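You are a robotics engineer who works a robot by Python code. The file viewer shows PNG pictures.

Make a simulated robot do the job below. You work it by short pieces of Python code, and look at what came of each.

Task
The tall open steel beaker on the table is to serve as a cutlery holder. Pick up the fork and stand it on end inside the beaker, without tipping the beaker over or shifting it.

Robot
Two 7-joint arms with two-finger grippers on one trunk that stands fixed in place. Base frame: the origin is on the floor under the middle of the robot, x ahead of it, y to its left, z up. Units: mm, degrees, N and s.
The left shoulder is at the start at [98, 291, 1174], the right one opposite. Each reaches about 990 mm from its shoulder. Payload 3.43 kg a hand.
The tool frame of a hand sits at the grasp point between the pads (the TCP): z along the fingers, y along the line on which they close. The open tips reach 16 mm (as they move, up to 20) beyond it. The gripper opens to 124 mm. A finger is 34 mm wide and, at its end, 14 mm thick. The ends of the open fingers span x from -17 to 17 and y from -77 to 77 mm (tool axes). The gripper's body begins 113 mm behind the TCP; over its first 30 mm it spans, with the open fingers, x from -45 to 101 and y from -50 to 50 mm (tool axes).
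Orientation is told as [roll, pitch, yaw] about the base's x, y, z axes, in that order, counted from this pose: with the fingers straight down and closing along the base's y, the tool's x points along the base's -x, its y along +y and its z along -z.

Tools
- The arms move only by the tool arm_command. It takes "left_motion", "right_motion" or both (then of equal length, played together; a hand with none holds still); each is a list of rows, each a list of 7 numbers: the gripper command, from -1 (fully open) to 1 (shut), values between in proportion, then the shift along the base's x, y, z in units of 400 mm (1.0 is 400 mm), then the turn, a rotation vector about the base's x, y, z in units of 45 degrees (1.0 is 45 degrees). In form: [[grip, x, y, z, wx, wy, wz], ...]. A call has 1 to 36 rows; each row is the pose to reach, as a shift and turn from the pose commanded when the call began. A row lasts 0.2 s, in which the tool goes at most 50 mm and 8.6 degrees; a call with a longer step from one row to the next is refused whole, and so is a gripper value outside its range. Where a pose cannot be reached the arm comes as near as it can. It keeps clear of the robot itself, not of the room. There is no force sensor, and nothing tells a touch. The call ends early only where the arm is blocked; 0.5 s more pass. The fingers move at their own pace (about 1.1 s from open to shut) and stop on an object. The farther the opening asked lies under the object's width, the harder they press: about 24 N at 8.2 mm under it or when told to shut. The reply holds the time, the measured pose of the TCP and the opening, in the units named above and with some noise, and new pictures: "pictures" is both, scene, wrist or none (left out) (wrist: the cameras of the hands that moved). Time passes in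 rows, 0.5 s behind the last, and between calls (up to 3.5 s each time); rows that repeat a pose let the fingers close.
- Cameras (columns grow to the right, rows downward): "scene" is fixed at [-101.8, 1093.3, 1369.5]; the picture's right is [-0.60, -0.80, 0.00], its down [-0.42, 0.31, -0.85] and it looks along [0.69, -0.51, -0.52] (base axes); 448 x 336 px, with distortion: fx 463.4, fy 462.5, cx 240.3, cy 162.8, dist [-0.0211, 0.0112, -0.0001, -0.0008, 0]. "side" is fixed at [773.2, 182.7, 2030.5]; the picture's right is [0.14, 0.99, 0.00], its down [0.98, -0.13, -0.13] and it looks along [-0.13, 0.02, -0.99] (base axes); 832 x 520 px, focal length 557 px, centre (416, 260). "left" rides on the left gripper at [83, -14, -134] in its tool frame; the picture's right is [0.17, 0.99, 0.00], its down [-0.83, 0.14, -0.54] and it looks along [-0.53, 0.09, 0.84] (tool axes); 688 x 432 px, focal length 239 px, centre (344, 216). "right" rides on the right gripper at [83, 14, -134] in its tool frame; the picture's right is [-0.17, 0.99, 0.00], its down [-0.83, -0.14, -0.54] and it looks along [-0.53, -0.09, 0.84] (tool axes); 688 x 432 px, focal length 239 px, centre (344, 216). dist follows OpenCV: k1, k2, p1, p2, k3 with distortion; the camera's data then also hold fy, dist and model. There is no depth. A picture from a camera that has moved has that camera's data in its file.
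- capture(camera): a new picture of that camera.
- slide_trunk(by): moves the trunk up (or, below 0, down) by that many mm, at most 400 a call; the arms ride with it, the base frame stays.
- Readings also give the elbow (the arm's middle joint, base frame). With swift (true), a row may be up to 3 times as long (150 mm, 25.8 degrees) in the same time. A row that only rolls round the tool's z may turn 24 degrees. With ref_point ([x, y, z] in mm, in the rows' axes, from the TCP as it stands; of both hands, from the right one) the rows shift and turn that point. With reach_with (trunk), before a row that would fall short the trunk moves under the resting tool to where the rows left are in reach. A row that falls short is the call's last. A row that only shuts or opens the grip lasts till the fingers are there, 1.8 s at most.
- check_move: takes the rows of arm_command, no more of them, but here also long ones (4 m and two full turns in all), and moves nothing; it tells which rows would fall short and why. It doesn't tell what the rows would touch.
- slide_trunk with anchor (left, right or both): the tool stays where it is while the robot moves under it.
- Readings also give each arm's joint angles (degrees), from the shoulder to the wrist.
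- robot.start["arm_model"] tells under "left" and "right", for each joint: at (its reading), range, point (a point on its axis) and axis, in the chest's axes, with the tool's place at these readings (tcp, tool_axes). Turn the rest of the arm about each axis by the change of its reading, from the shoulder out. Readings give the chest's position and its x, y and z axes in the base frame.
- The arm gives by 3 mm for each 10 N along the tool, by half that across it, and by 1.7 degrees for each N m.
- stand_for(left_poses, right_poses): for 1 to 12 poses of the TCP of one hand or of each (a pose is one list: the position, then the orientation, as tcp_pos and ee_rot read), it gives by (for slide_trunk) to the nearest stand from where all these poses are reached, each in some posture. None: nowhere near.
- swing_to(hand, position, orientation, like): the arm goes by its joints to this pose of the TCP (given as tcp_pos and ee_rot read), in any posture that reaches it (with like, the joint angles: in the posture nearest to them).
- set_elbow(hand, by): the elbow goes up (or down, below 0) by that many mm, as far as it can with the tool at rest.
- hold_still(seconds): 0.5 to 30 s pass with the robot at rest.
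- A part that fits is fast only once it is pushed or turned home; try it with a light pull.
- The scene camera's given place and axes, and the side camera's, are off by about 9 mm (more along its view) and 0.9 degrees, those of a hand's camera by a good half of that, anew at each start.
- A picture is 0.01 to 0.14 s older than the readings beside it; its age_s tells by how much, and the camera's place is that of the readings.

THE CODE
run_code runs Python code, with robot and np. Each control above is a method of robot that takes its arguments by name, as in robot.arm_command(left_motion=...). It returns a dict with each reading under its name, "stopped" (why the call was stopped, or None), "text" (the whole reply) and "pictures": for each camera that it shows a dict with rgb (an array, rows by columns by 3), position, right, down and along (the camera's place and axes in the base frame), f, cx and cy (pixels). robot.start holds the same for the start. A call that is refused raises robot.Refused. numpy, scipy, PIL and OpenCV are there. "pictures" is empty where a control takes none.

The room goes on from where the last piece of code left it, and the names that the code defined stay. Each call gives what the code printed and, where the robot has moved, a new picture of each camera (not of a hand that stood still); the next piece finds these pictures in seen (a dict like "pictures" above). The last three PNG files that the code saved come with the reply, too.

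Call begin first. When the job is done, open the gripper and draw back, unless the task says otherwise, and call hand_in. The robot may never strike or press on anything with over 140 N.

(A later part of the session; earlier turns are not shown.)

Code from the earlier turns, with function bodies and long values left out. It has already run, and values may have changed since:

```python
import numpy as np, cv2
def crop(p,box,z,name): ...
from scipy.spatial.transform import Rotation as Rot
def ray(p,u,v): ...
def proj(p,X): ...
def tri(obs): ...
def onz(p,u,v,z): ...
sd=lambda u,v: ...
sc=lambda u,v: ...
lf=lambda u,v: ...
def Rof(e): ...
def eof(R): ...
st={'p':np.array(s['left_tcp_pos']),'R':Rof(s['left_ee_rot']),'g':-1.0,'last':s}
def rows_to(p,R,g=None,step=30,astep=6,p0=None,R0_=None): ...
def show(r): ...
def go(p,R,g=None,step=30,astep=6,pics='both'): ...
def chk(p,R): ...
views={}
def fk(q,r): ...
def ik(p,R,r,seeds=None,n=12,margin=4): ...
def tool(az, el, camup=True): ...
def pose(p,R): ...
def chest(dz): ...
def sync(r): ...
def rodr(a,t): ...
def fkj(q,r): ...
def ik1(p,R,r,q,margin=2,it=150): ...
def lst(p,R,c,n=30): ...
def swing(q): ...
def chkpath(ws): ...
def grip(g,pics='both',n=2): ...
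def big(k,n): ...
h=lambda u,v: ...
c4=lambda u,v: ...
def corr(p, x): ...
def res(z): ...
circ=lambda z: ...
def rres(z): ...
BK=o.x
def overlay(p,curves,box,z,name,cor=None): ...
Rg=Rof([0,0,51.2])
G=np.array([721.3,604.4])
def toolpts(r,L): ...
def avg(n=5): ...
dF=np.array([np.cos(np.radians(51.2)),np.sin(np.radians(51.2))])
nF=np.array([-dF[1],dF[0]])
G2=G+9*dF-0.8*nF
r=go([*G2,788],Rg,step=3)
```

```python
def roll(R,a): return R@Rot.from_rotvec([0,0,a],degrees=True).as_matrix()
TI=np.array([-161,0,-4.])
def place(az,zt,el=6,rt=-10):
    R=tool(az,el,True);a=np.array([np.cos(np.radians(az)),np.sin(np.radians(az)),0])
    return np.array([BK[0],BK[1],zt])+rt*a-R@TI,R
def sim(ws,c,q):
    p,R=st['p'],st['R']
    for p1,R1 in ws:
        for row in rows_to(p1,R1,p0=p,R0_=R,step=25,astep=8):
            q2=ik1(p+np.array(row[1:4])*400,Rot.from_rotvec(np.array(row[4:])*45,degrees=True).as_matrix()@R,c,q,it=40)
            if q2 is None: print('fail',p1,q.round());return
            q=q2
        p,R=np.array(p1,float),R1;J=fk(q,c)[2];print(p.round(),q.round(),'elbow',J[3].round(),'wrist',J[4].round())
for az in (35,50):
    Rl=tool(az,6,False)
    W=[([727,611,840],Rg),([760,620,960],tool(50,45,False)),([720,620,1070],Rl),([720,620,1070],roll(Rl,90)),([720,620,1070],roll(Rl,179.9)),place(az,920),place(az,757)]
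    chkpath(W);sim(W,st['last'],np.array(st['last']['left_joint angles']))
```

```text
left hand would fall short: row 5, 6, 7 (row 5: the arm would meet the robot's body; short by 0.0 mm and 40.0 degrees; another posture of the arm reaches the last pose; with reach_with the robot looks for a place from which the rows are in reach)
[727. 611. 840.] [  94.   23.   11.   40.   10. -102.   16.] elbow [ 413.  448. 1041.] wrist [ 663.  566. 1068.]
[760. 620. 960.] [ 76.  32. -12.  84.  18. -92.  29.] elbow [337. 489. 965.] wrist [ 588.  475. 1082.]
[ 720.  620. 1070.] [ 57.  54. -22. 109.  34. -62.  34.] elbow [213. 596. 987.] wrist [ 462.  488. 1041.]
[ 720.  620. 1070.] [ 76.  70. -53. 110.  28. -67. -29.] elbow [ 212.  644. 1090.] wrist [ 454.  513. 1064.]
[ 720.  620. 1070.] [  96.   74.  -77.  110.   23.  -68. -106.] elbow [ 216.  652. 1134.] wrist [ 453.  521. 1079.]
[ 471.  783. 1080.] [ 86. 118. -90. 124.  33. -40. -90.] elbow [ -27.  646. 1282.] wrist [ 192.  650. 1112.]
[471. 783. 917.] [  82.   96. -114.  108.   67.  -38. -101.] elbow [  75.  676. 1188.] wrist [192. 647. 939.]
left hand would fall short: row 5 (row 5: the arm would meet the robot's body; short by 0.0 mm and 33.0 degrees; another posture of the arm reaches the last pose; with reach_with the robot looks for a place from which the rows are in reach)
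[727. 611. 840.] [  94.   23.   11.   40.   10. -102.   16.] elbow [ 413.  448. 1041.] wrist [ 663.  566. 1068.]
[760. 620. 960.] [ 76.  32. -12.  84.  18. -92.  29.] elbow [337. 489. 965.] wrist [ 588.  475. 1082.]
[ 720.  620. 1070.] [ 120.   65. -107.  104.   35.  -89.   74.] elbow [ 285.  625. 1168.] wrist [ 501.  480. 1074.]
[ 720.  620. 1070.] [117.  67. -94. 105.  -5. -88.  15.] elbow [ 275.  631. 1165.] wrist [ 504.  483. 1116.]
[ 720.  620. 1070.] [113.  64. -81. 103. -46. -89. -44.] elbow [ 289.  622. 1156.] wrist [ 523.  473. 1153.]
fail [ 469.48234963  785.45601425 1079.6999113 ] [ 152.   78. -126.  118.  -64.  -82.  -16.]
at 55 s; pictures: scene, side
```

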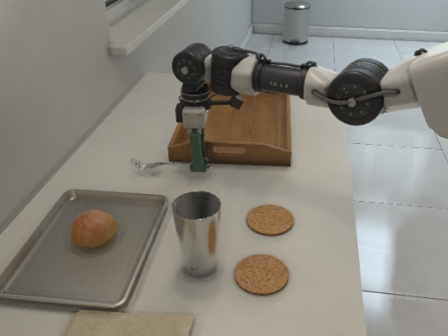

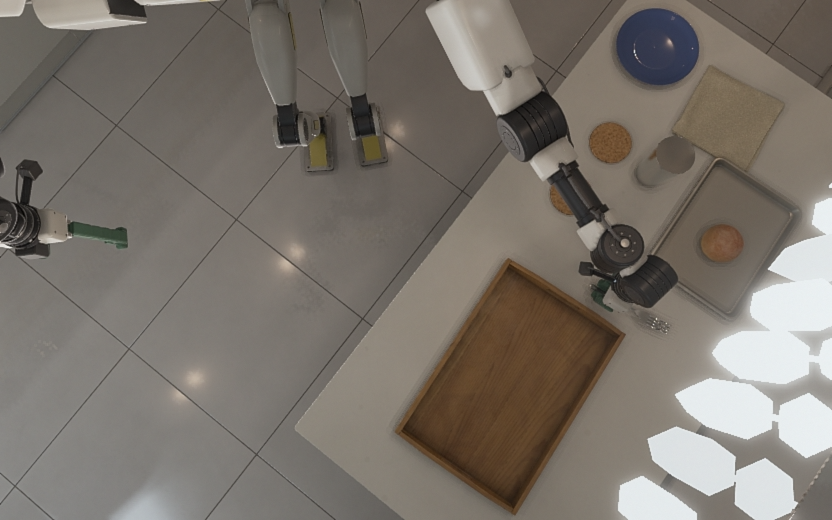

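```python
r=go([727,611,840],Rg,step=10,pics='none')
r=go([760,620,960],tool(50,45,False),step=15,astep=4,pics='none')
Rl=tool(35,6,False)
r=go([720,620,1070],Rl,step=15,astep=4)
print(r['text'])
chkpath([(st['p'],roll(Rl,a)) for a in (45,90,135,179)])
chkpath([(st['p'],roll(Rl,a)) for a in (-45,-90,-135,-179)])
```

```text
stopped None | t 56.2 [727.4, 611.0, 840.3] [0.0, 0.0, 51.2] open 9.4 q [93.6, 23.4, 10.6, 39.7, 9.9, -102.5, 16.2] elbow [413.4, 450.7, 1039.2]
stopped None | t 59.0 [759.8, 620.2, 959.6] [0.2, -45.4, 50.0] open 9.4 q [75.4, 32.4, -12.2, 84.2, 18.1, -91.7, 29.4] elbow [335.3, 493.5, 965.2]
stopped None | t 61.5 [717.7, 620.4, 1071.3] [-1.5, -84.4, 36.6] open 9.4 q [57.0, 55.3, -23.6, 109.5, 35.5, -62.1, 34.2] elbow [210.9, 601.4, 993.1]
time_s: 61.5
left_tcp_pos: [717.7, 620.4, 1071.3]
left_ee_rot: [-1.5, -84.4, 36.6]
left_opening: 9.4
left_joint angles: [57.0, 55.3, -23.6, 109.5, 35.5, -62.1, 34.2]
left_elbow: [210.9, 601.4, 993.1]
right_tcp_pos: [527.4, -399.6, 1046.1]
right_ee_rot: [0.1, -0.2, 0.0]
right_opening: 124.1
right_joint angles: [4.6, 141.3, 28.6, 111.3, -60.4, 35.0, 146.9]
right_elbow: [268.7, -519.0, 1449.6]
left joints allow a turn about the tool's z of: [290.0, -170.0]
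trunk travel left (down, up): [-342.0, 248.0]
chest position: [76.8, -0.4, 1200.8]
chest axes: [[0.8322, -0.0001, -0.5544], [0.0001, 1.0, -0.0001], [0.5544, 0.0001, 0.8322]]
every row is in reach
every row is in reach
at 61 s; pictures: scene, left, side
```

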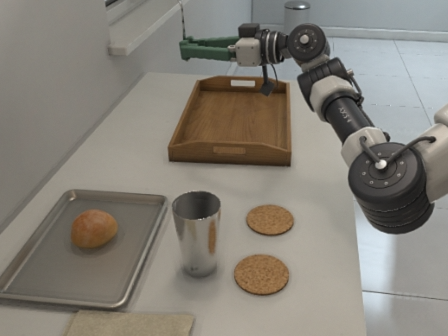

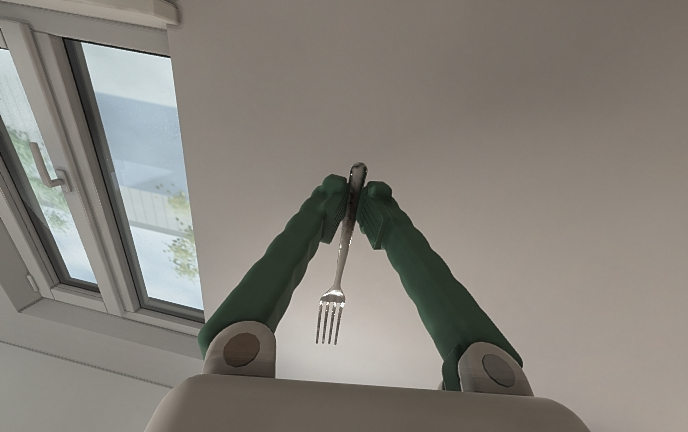

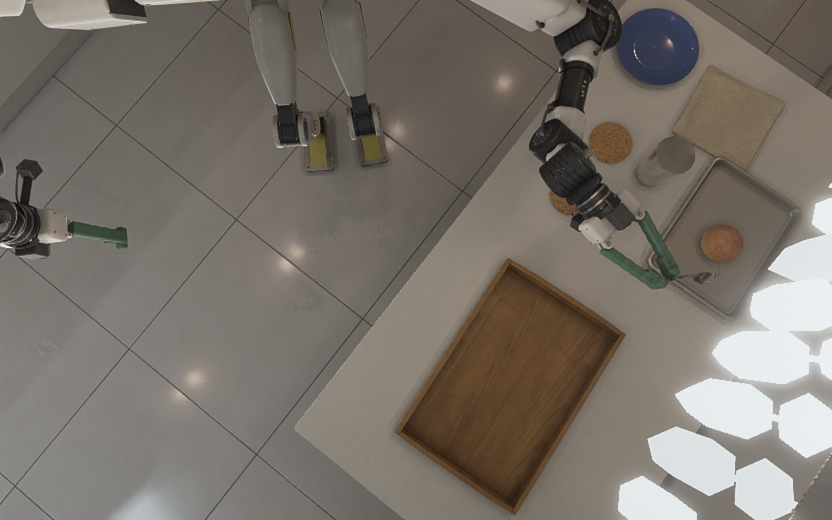

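```python
r=go(st['p'],roll(Rl,90),astep=5,pics='none')
r=go(st['p'],roll(Rl,180),astep=5);views['j']=(r['pictures']['left'],r)
for az in (25,35,45,55):
    print(az);chkpath([place(az,920),place(az,757)])
sim([place(35,920),place(35,757)],r,np.array(r['left_joint angles']))
```

```text
stopped None | t 65.4 [719.3, 620.4, 1069.5] [84.1, 0.1, -55.1] open 9.4 q [75.2, 70.4, -52.3, 109.7, 28.3, -66.3, -29.2] elbow [210.6, 646.1, 1087.4]
stopped None | t 69.6 [719.0, 620.6, 1069.9] [-1.8, 83.8, -147.2] open 9.4 q [94.7, 74.6, -75.3, 110.1, 21.9, -67.8, -105.5] elbow [213.9, 652.6, 1133.3]
25
every row is in reach
35
every row is in reach
45
every row is in reach
55
left hand would fall short: row 2 (row 2: joint 5 at its end (1 is at the shoulder); short by 31.0 mm and 0.0 degrees; another posture of the arm reaches the last pose; with reach_with the robot looks for a place from which the rows are in reach)
[ 471.  783. 1080.] [ 85. 118. -90. 124.  34. -40. -89.] elbow [ -24.  646. 1285.] wrist [ 192.  650. 1112.]
[471. 783. 917.] [  81.   96. -113.  108.   67.  -39. -101.] elbow [  76.  676. 1189.] wrist [192. 647. 939.]
at 70 s; pictures: scene, left, side
```

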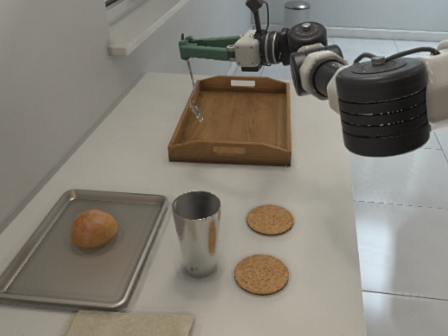

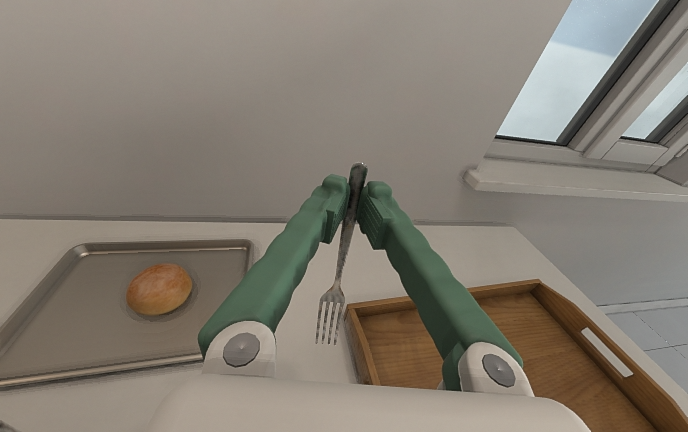

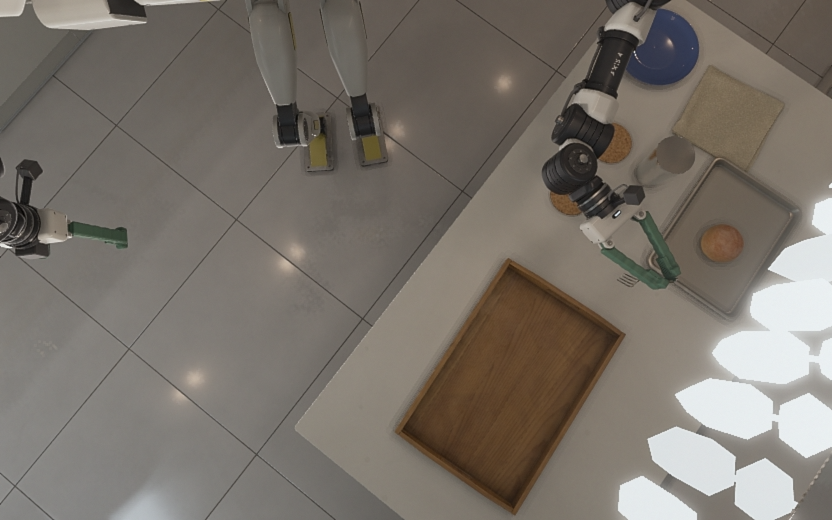

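```python
AZ=35
r=go(st['p']+[0,0,25],st['R'],step=12,pics='none')
r=go(*place(AZ,933),step=14);views['k']=(r['pictures']['left'],r)
def look(r):
    p=r['pictures']['left']
    T=toolpts(r,[TI])[0];print('tines',T.round(1),'rel',(T[:2]-BK[:2]).round(1))
    overlay(p,[(circ(BK)[::12],(255,0,0)),(circ([BK[0],BK[1],752,30])[::12],(0,255,0)),(toolpts(r,[TI+[0,y,0] for y in (-11,0,11)]),(0,255,255))],(230,150,450,400),4,'a.png')
    crop(r['pictures']['scene'],(130,70,290,290),4,'b.png')
    crop(r['pictures']['side'],(610,80,760,220),6,'c.png')
look(r)
```

```text
stopped None | t 70.6 [719.1, 623.2, 1095.0] [-1.5, 83.8, -146.7] open 9.4 q [94.7, 75.6, -69.5, 111.1, 11.2, -68.5, -99.5] elbow [210.3, 655.4, 1139.5]
stopped None | t 75.5 [470.4, 783.4, 1093.4] [-0.9, 83.8, -146.2] open 9.4 q [85.9, 119.4, -88.4, 124.0, 29.9, -38.9, -87.7] elbow [-31.4, 641.9, 1292.1]
tines [452.7 771.5 933.8] rel [-9.9 -5.7]
Traceback (most recent call last):
  File "code30", line 11, in <module>
    look(r)
    ~~~~^^^
  File "code30", line 10, in look
    crop(r['pictures']['side'],(610,80,760,220),6,'c.png')
         ~~~~~~~~~~~~~^^^^^^^^
KeyError: 'side'
at 75 s; pictures: scene, left, side, a.png, b.png
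```

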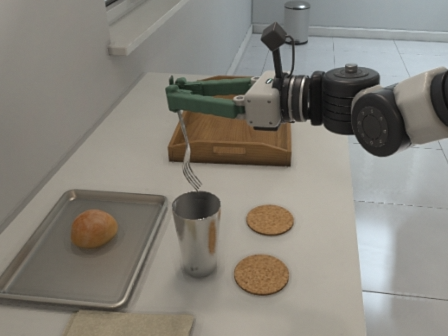

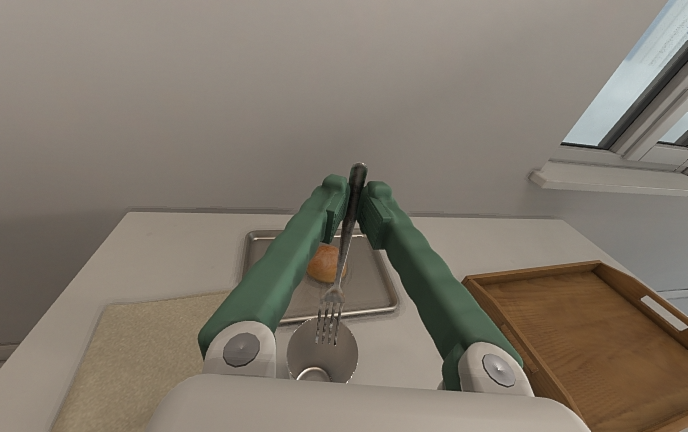

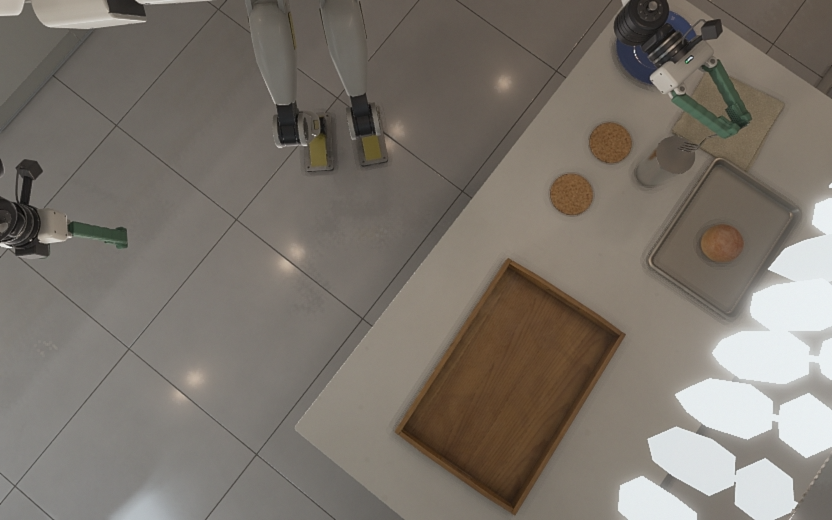

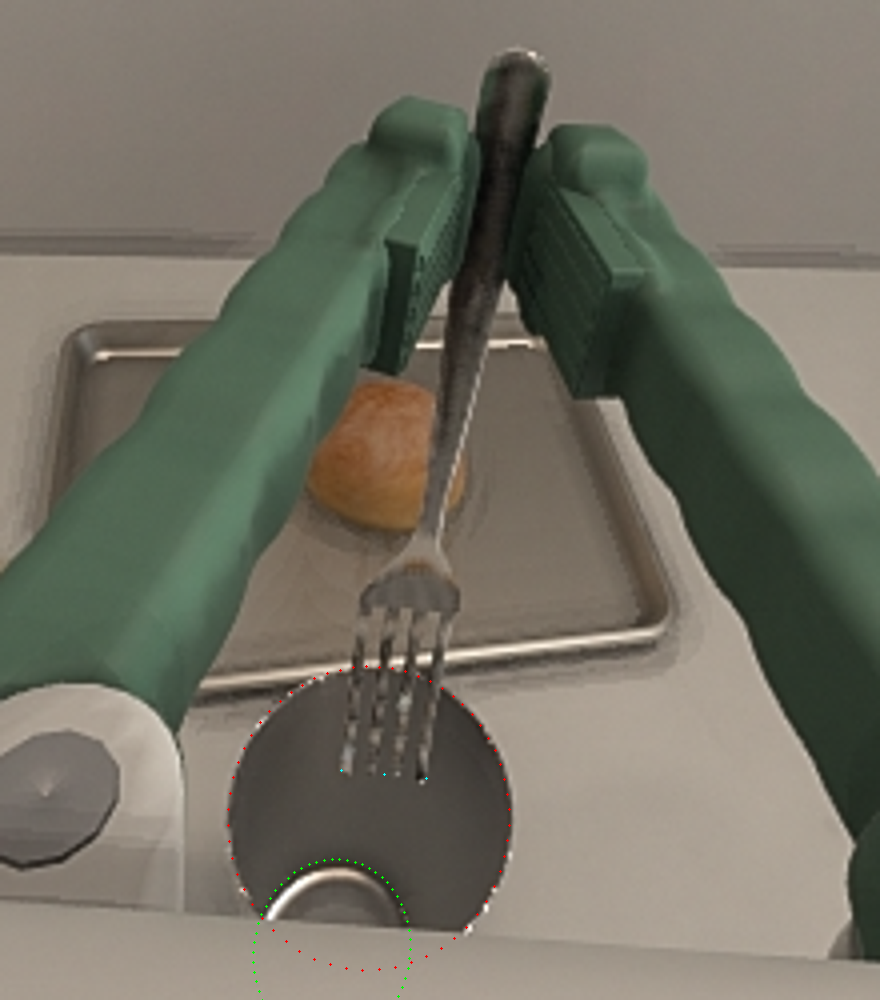

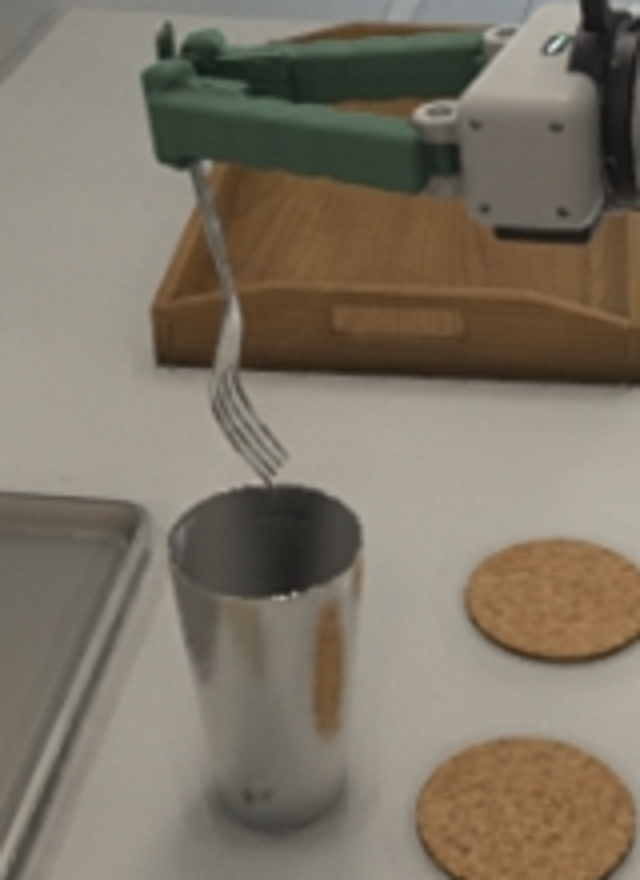

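```python
def look(r):
    p=r['pictures']['left']
    T=toolpts(r,[TI])[0];print('tines',T.round(1),'rel',(T[:2]-BK[:2]).round(1))
    overlay(p,[(circ(BK)[::12],(255,0,0)),(circ([BK[0],BK[1],752,30])[::12],(0,255,0)),(toolpts(r,[TI+[0,y,0] for y in (-11,0,11)]),(0,255,255))],(230,150,450,400),4,'a.png')
    crop(r['pictures']['scene'],(130,110,290,290),5,'b.png')
    crop(robot.capture(camera='side')['pictures']['side'],(610,80,760,220),6,'c.png')
r=go(*place(AZ,810),step=10);views['l']=(r['pictures']['left'],r);look(r)
```

```text
stopped None | t 78.5 [471.4, 784.7, 970.4] [-1.2, 83.8, -146.5] open 9.4 q [83.1, 104.4, -107.0, 115.2, 57.8, -38.0, -100.4] elbow [37.8, 670.3, 1225.3]
tines [453.6 772.8 810.8] rel [-8.9 -4.3]
at 79 s; pictures: scene, left, side, a.png, b.png, c.png
```

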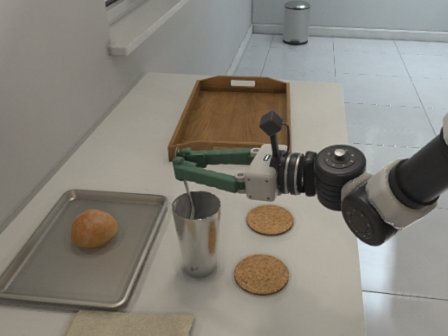

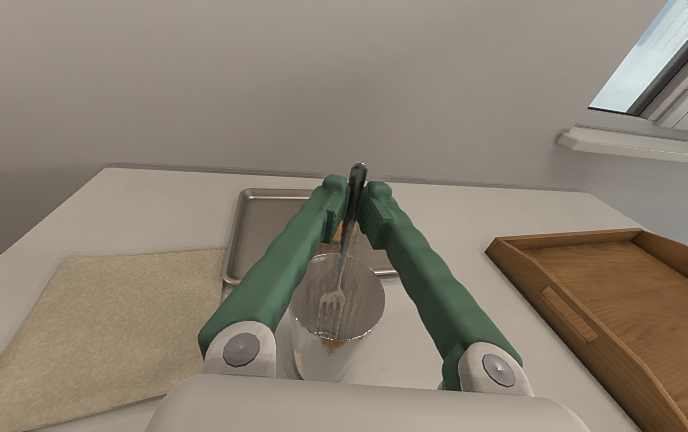

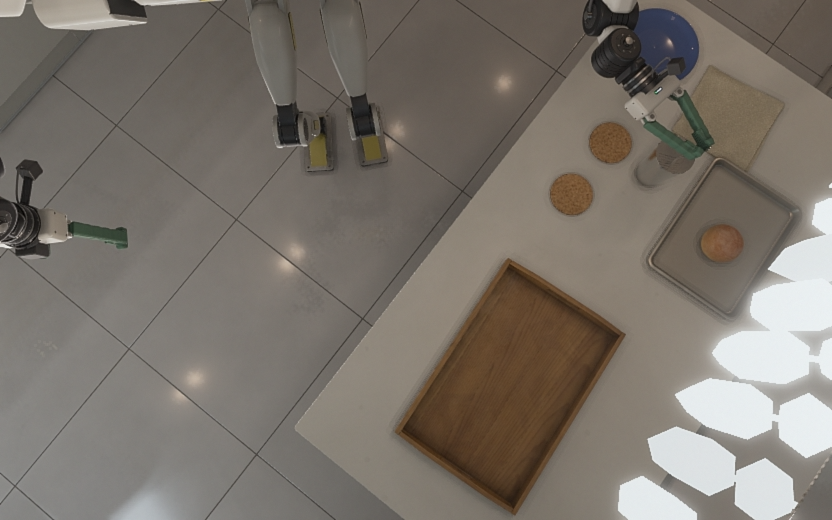

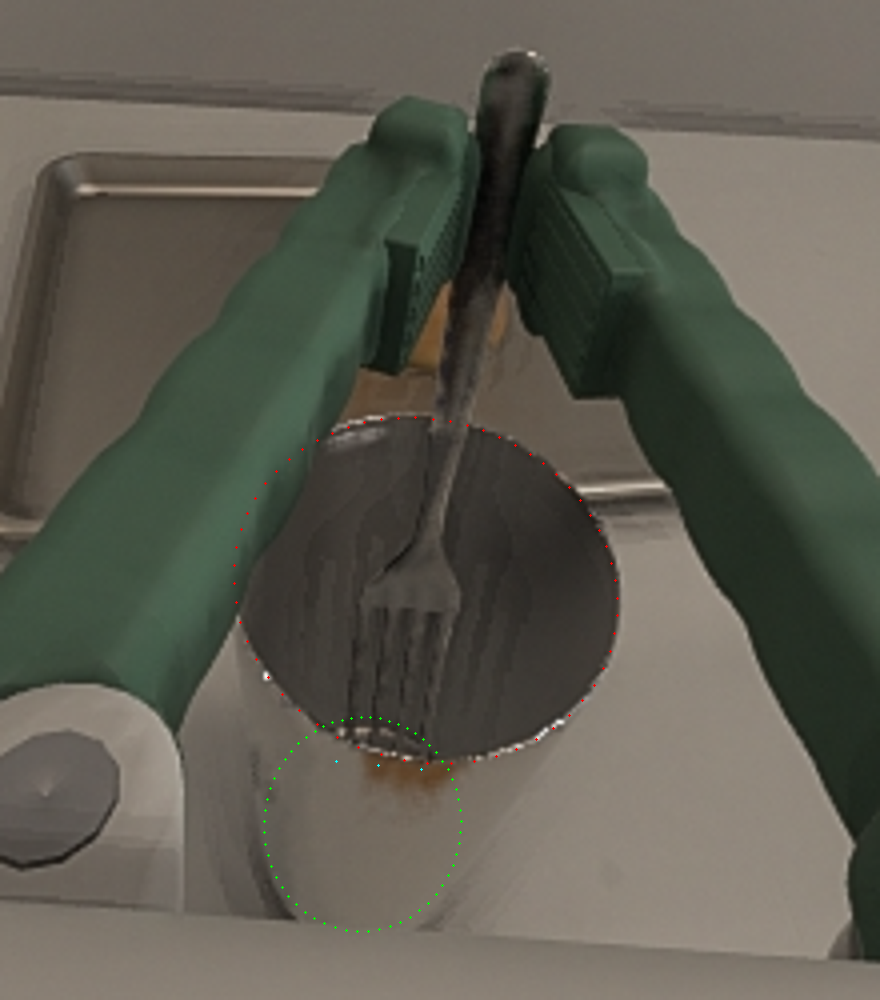

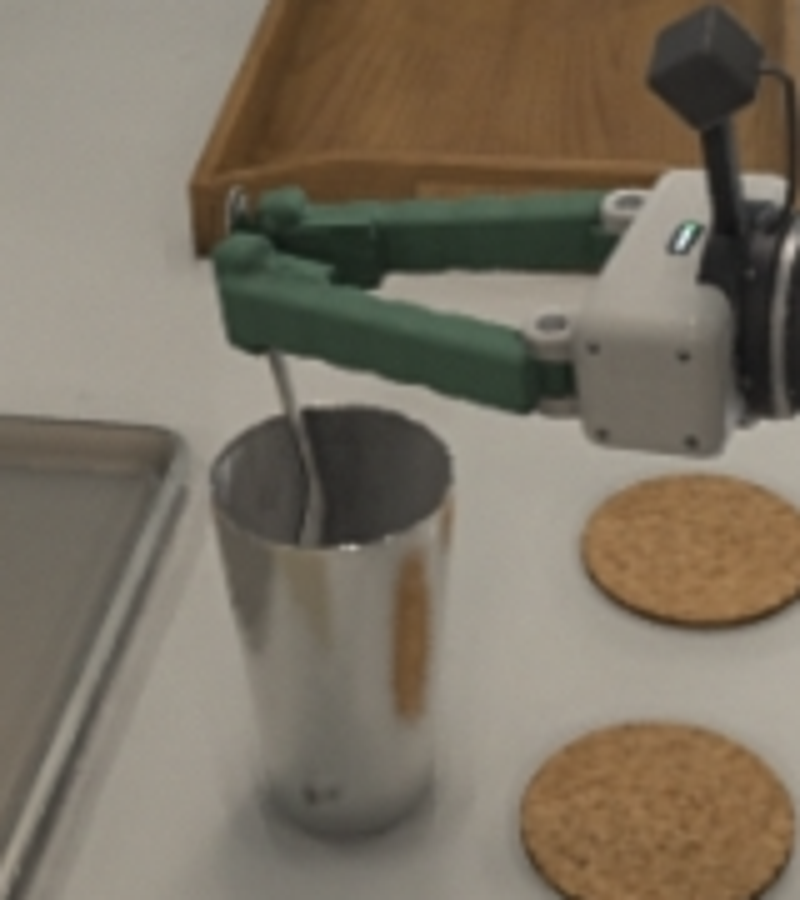

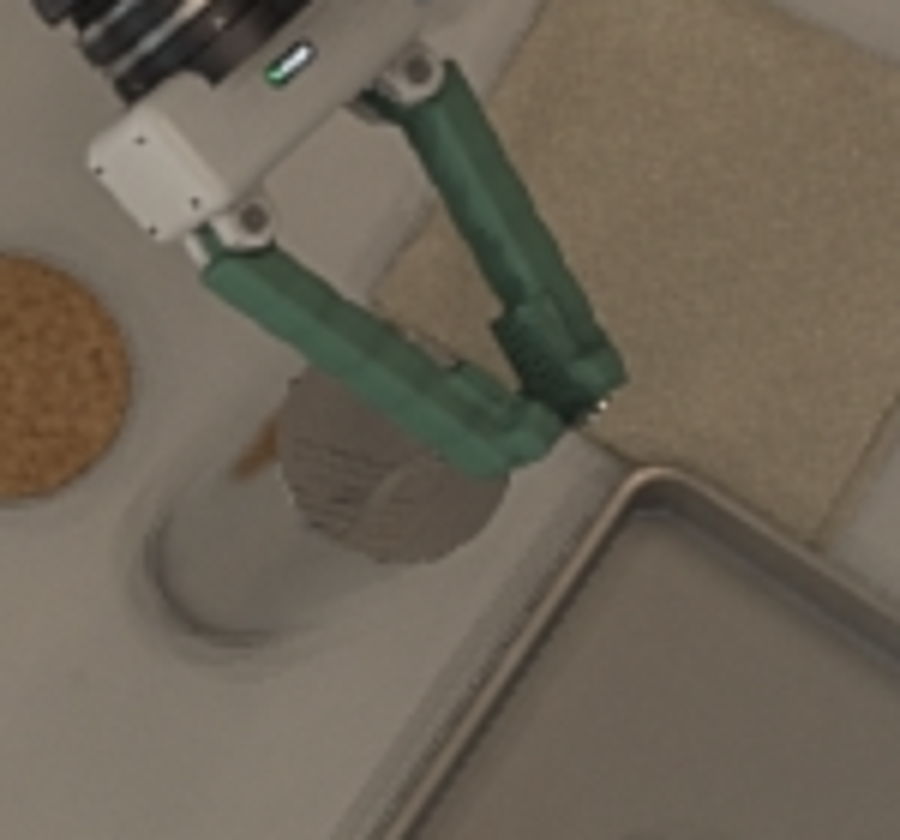

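```python
r=go(*place(AZ,770),step=7,pics='none')
r=go(*place(AZ,755),step=3);views['m']=(r['pictures']['left'],r);look(r)
print('finger low corner',toolpts(r,[[-17,0,20]]).round(1))
```

```text
stopped None | t 80.2 [470.5, 783.5, 929.2] [-1.2, 83.8, -146.5] open 9.4 q [80.6, 98.6, -110.7, 110.3, 64.7, -38.0, -101.0] elbow [67.4, 677.8, 1200.7]
stopped None | t 81.4 [472.7, 784.4, 917.9] [-0.9, 84.0, -145.9] open 9.4 q [79.6, 96.4, -111.7, 108.3, 67.1, -38.1, -100.9] elbow [75.3, 677.4, 1190.3]
tines [455.5 772.7 758.2] rel [-7.  -4.5]
finger low corner [[487.5 794.8 898.9]]
at 81 s; pictures: scene, left, side, a.png, b.png, c.png
```

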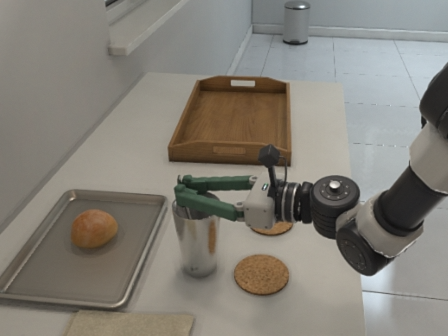

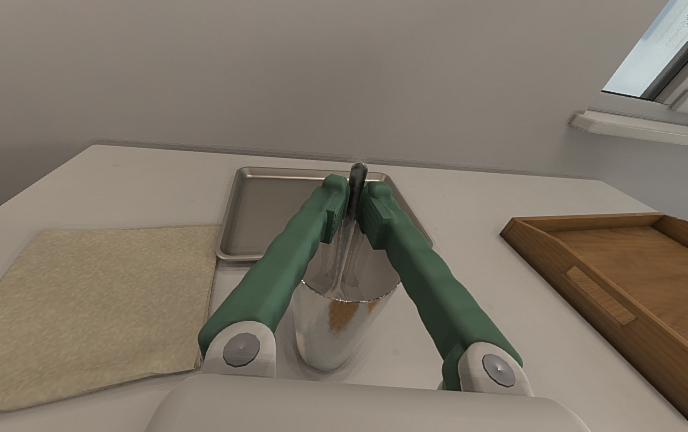

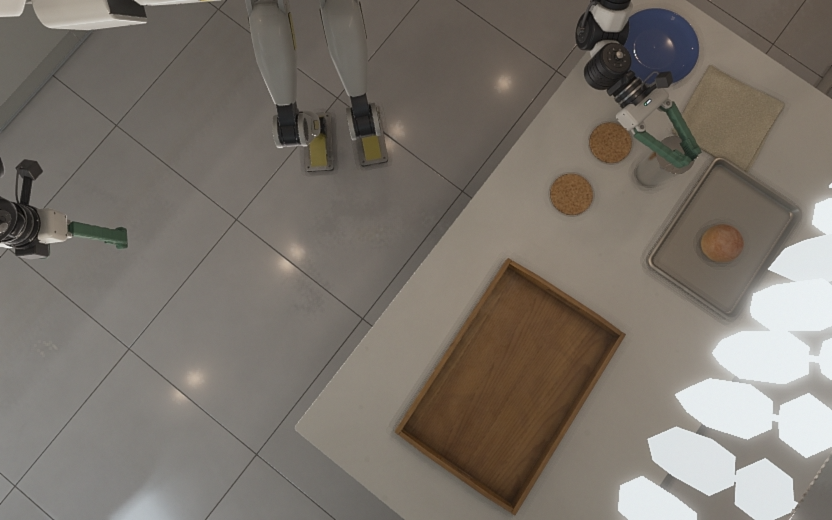

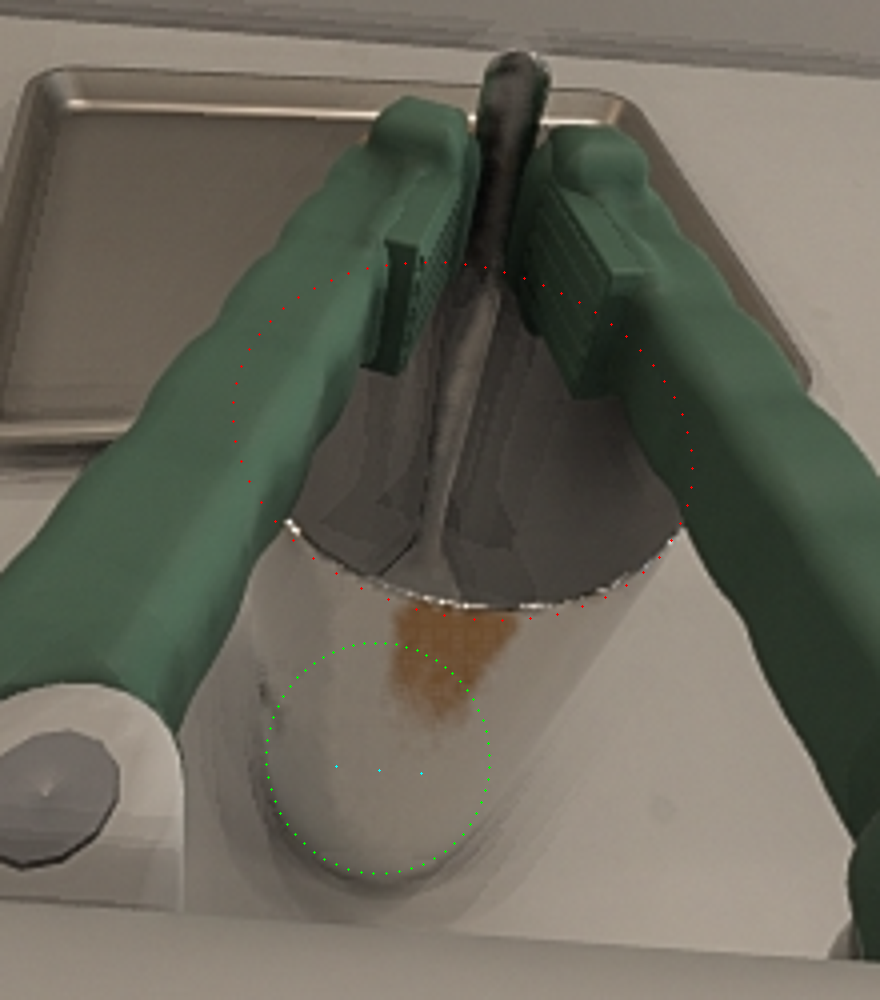

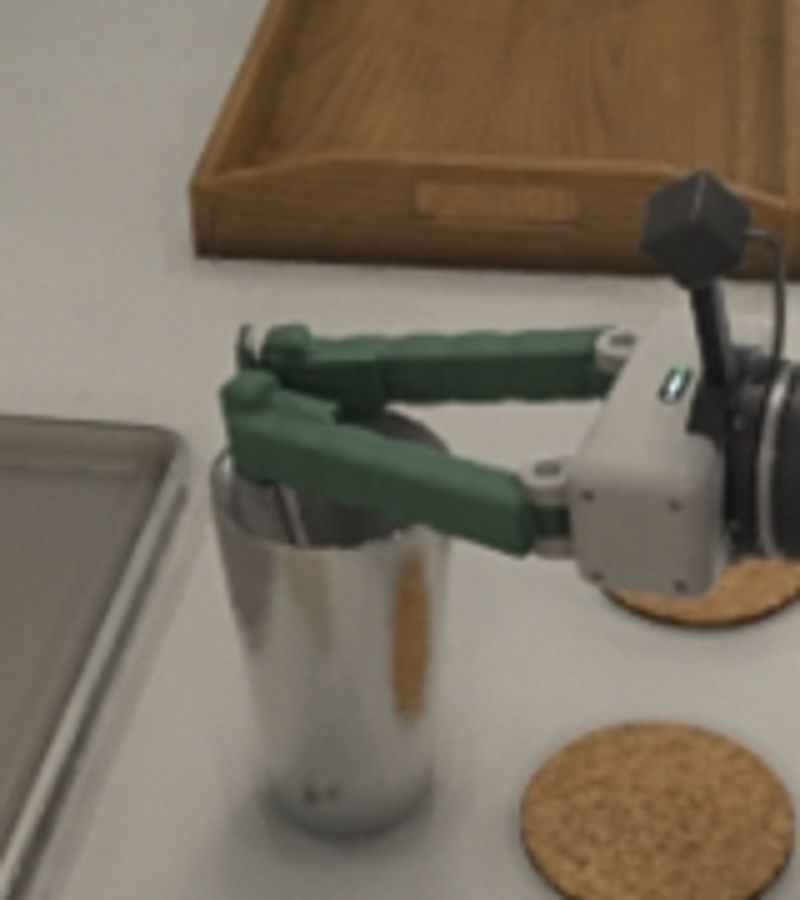

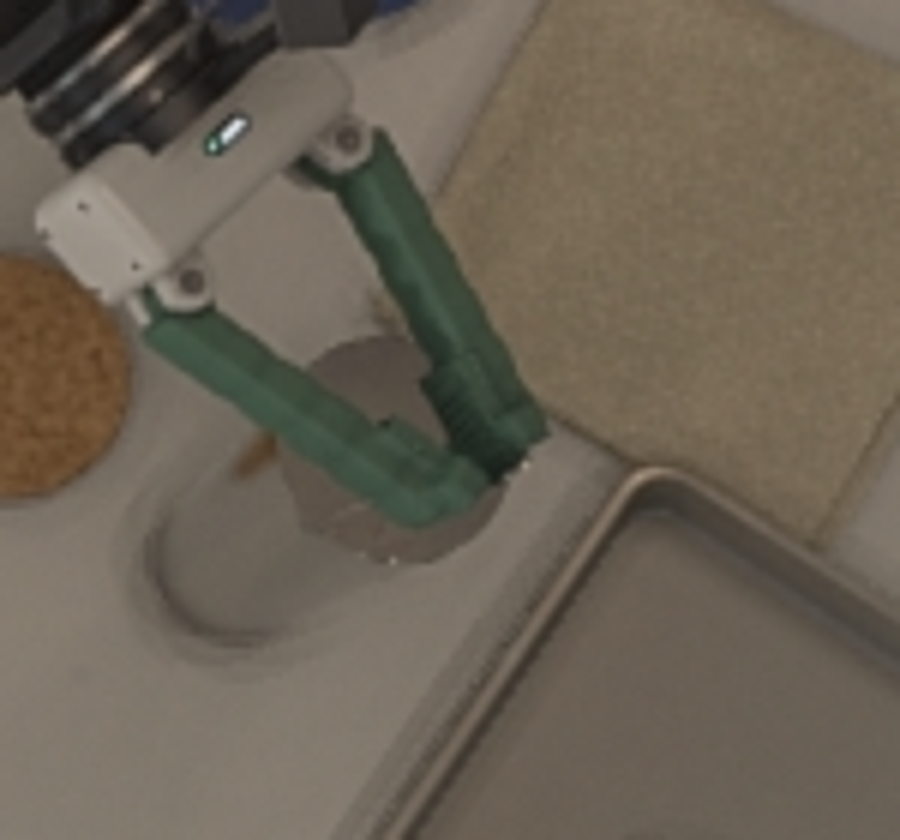

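```python
for i in range(3):
    r=robot.hold_still(seconds=0.5);show(r)
print(st['p'])
r['pictures']={'left':robot.capture(camera='left')['pictures']['left'],'scene':robot.capture(camera='scene')['pictures']['scene']}
look(r)
```

```text
stopped None | t 81.9 [472.8, 784.5, 917.9] [-0.5, 84.1, -145.7] open 9.4 q [79.6, 96.4, -111.7, 108.3, 67.2, -38.1, -100.9] elbow [76.3, 676.8, 1193.1]
stopped None | t 82.4 [472.8, 784.4, 917.9] [-0.7, 84.1, -145.9] open 9.4 q [79.6, 96.4, -111.7, 108.3, 67.2, -38.1, -100.9] elbow [76.3, 676.8, 1193.1]
stopped None | t 82.9 [472.8, 784.4, 917.8] [-0.7, 84.0, -145.9] open 9.4 q [79.6, 96.4, -111.7, 108.3, 67.2, -38.1, -100.9] elbow [76.3, 676.8, 1193.1]
[471.38835009 783.37597974 914.6999113 ]
tines [455.6 772.7 758.1] rel [-6.9 -4.5]
at 83 s; pictures: scene, side, a.png, b.png, c.png
```

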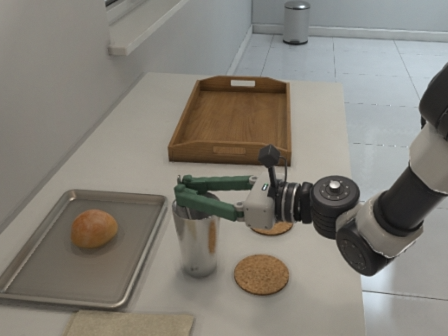

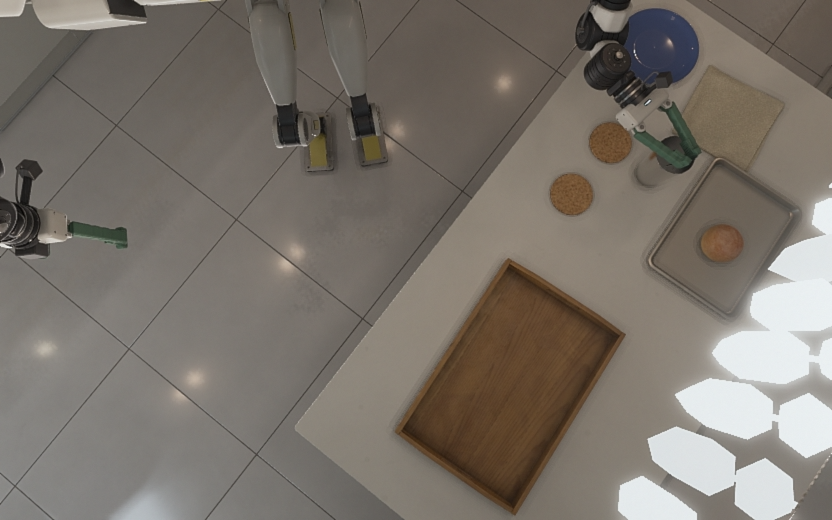

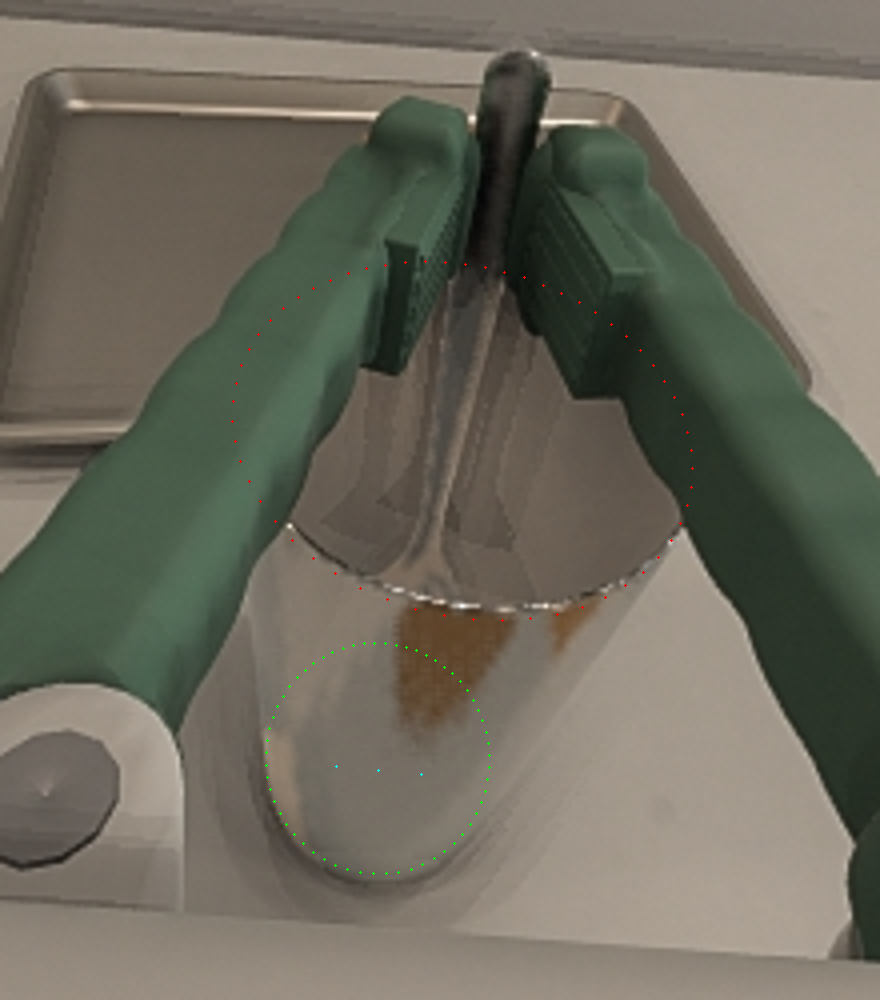

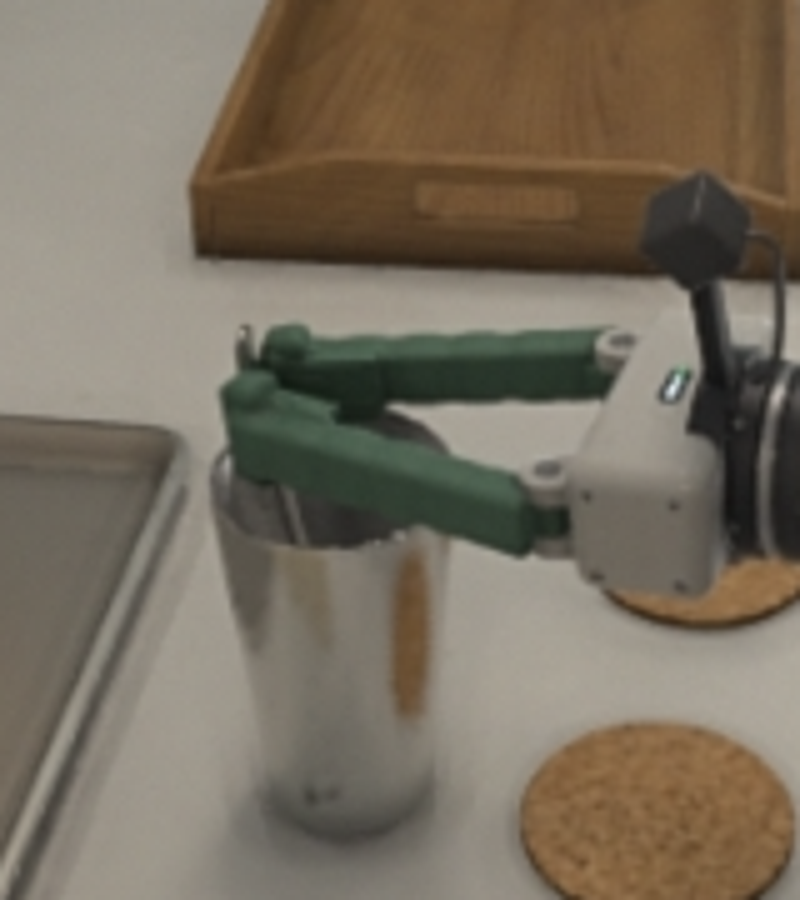

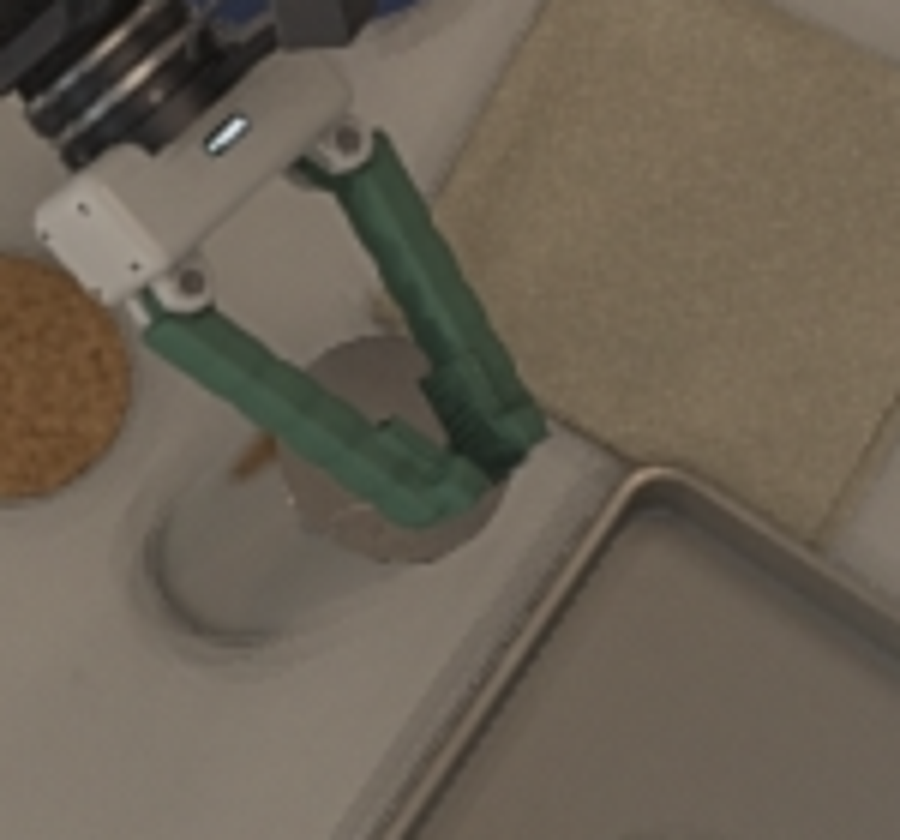

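```python
r=go(st['p']+[0,0,2.5],st['R'],step=2,pics='none')
r=grip(0.78,pics='none',n=3)
r=grip(0.45,n=6);look(r)
```

```text
stopped None | t 83.3 [473.0, 784.4, 917.9] [-0.8, 84.1, -146.1] open 9.4 q [79.6, 96.4, -111.7, 108.3, 67.0, -38.1, -100.9] elbow [78.5, 675.0, 1191.3]
stopped None | t 84.3 [471.7, 784.9, 916.5] [-0.8, 84.0, -146.1] open 13.5 q [79.5, 96.5, -111.7, 108.3, 67.0, -38.1, -100.8] elbow [78.5, 675.0, 1191.3]
stopped None | t 86.1 [471.7, 784.9, 916.4] [-0.8, 84.0, -146.0] open 33.4 q [79.5, 96.5, -111.7, 108.3, 67.0, -38.1, -100.8] elbow [78.5, 675.0, 1191.3]
tines [454.5 773.2 756.7] rel [-8.1 -4. ]
at 86 s; pictures: scene, left, side, a.png, b.png, c.png
```

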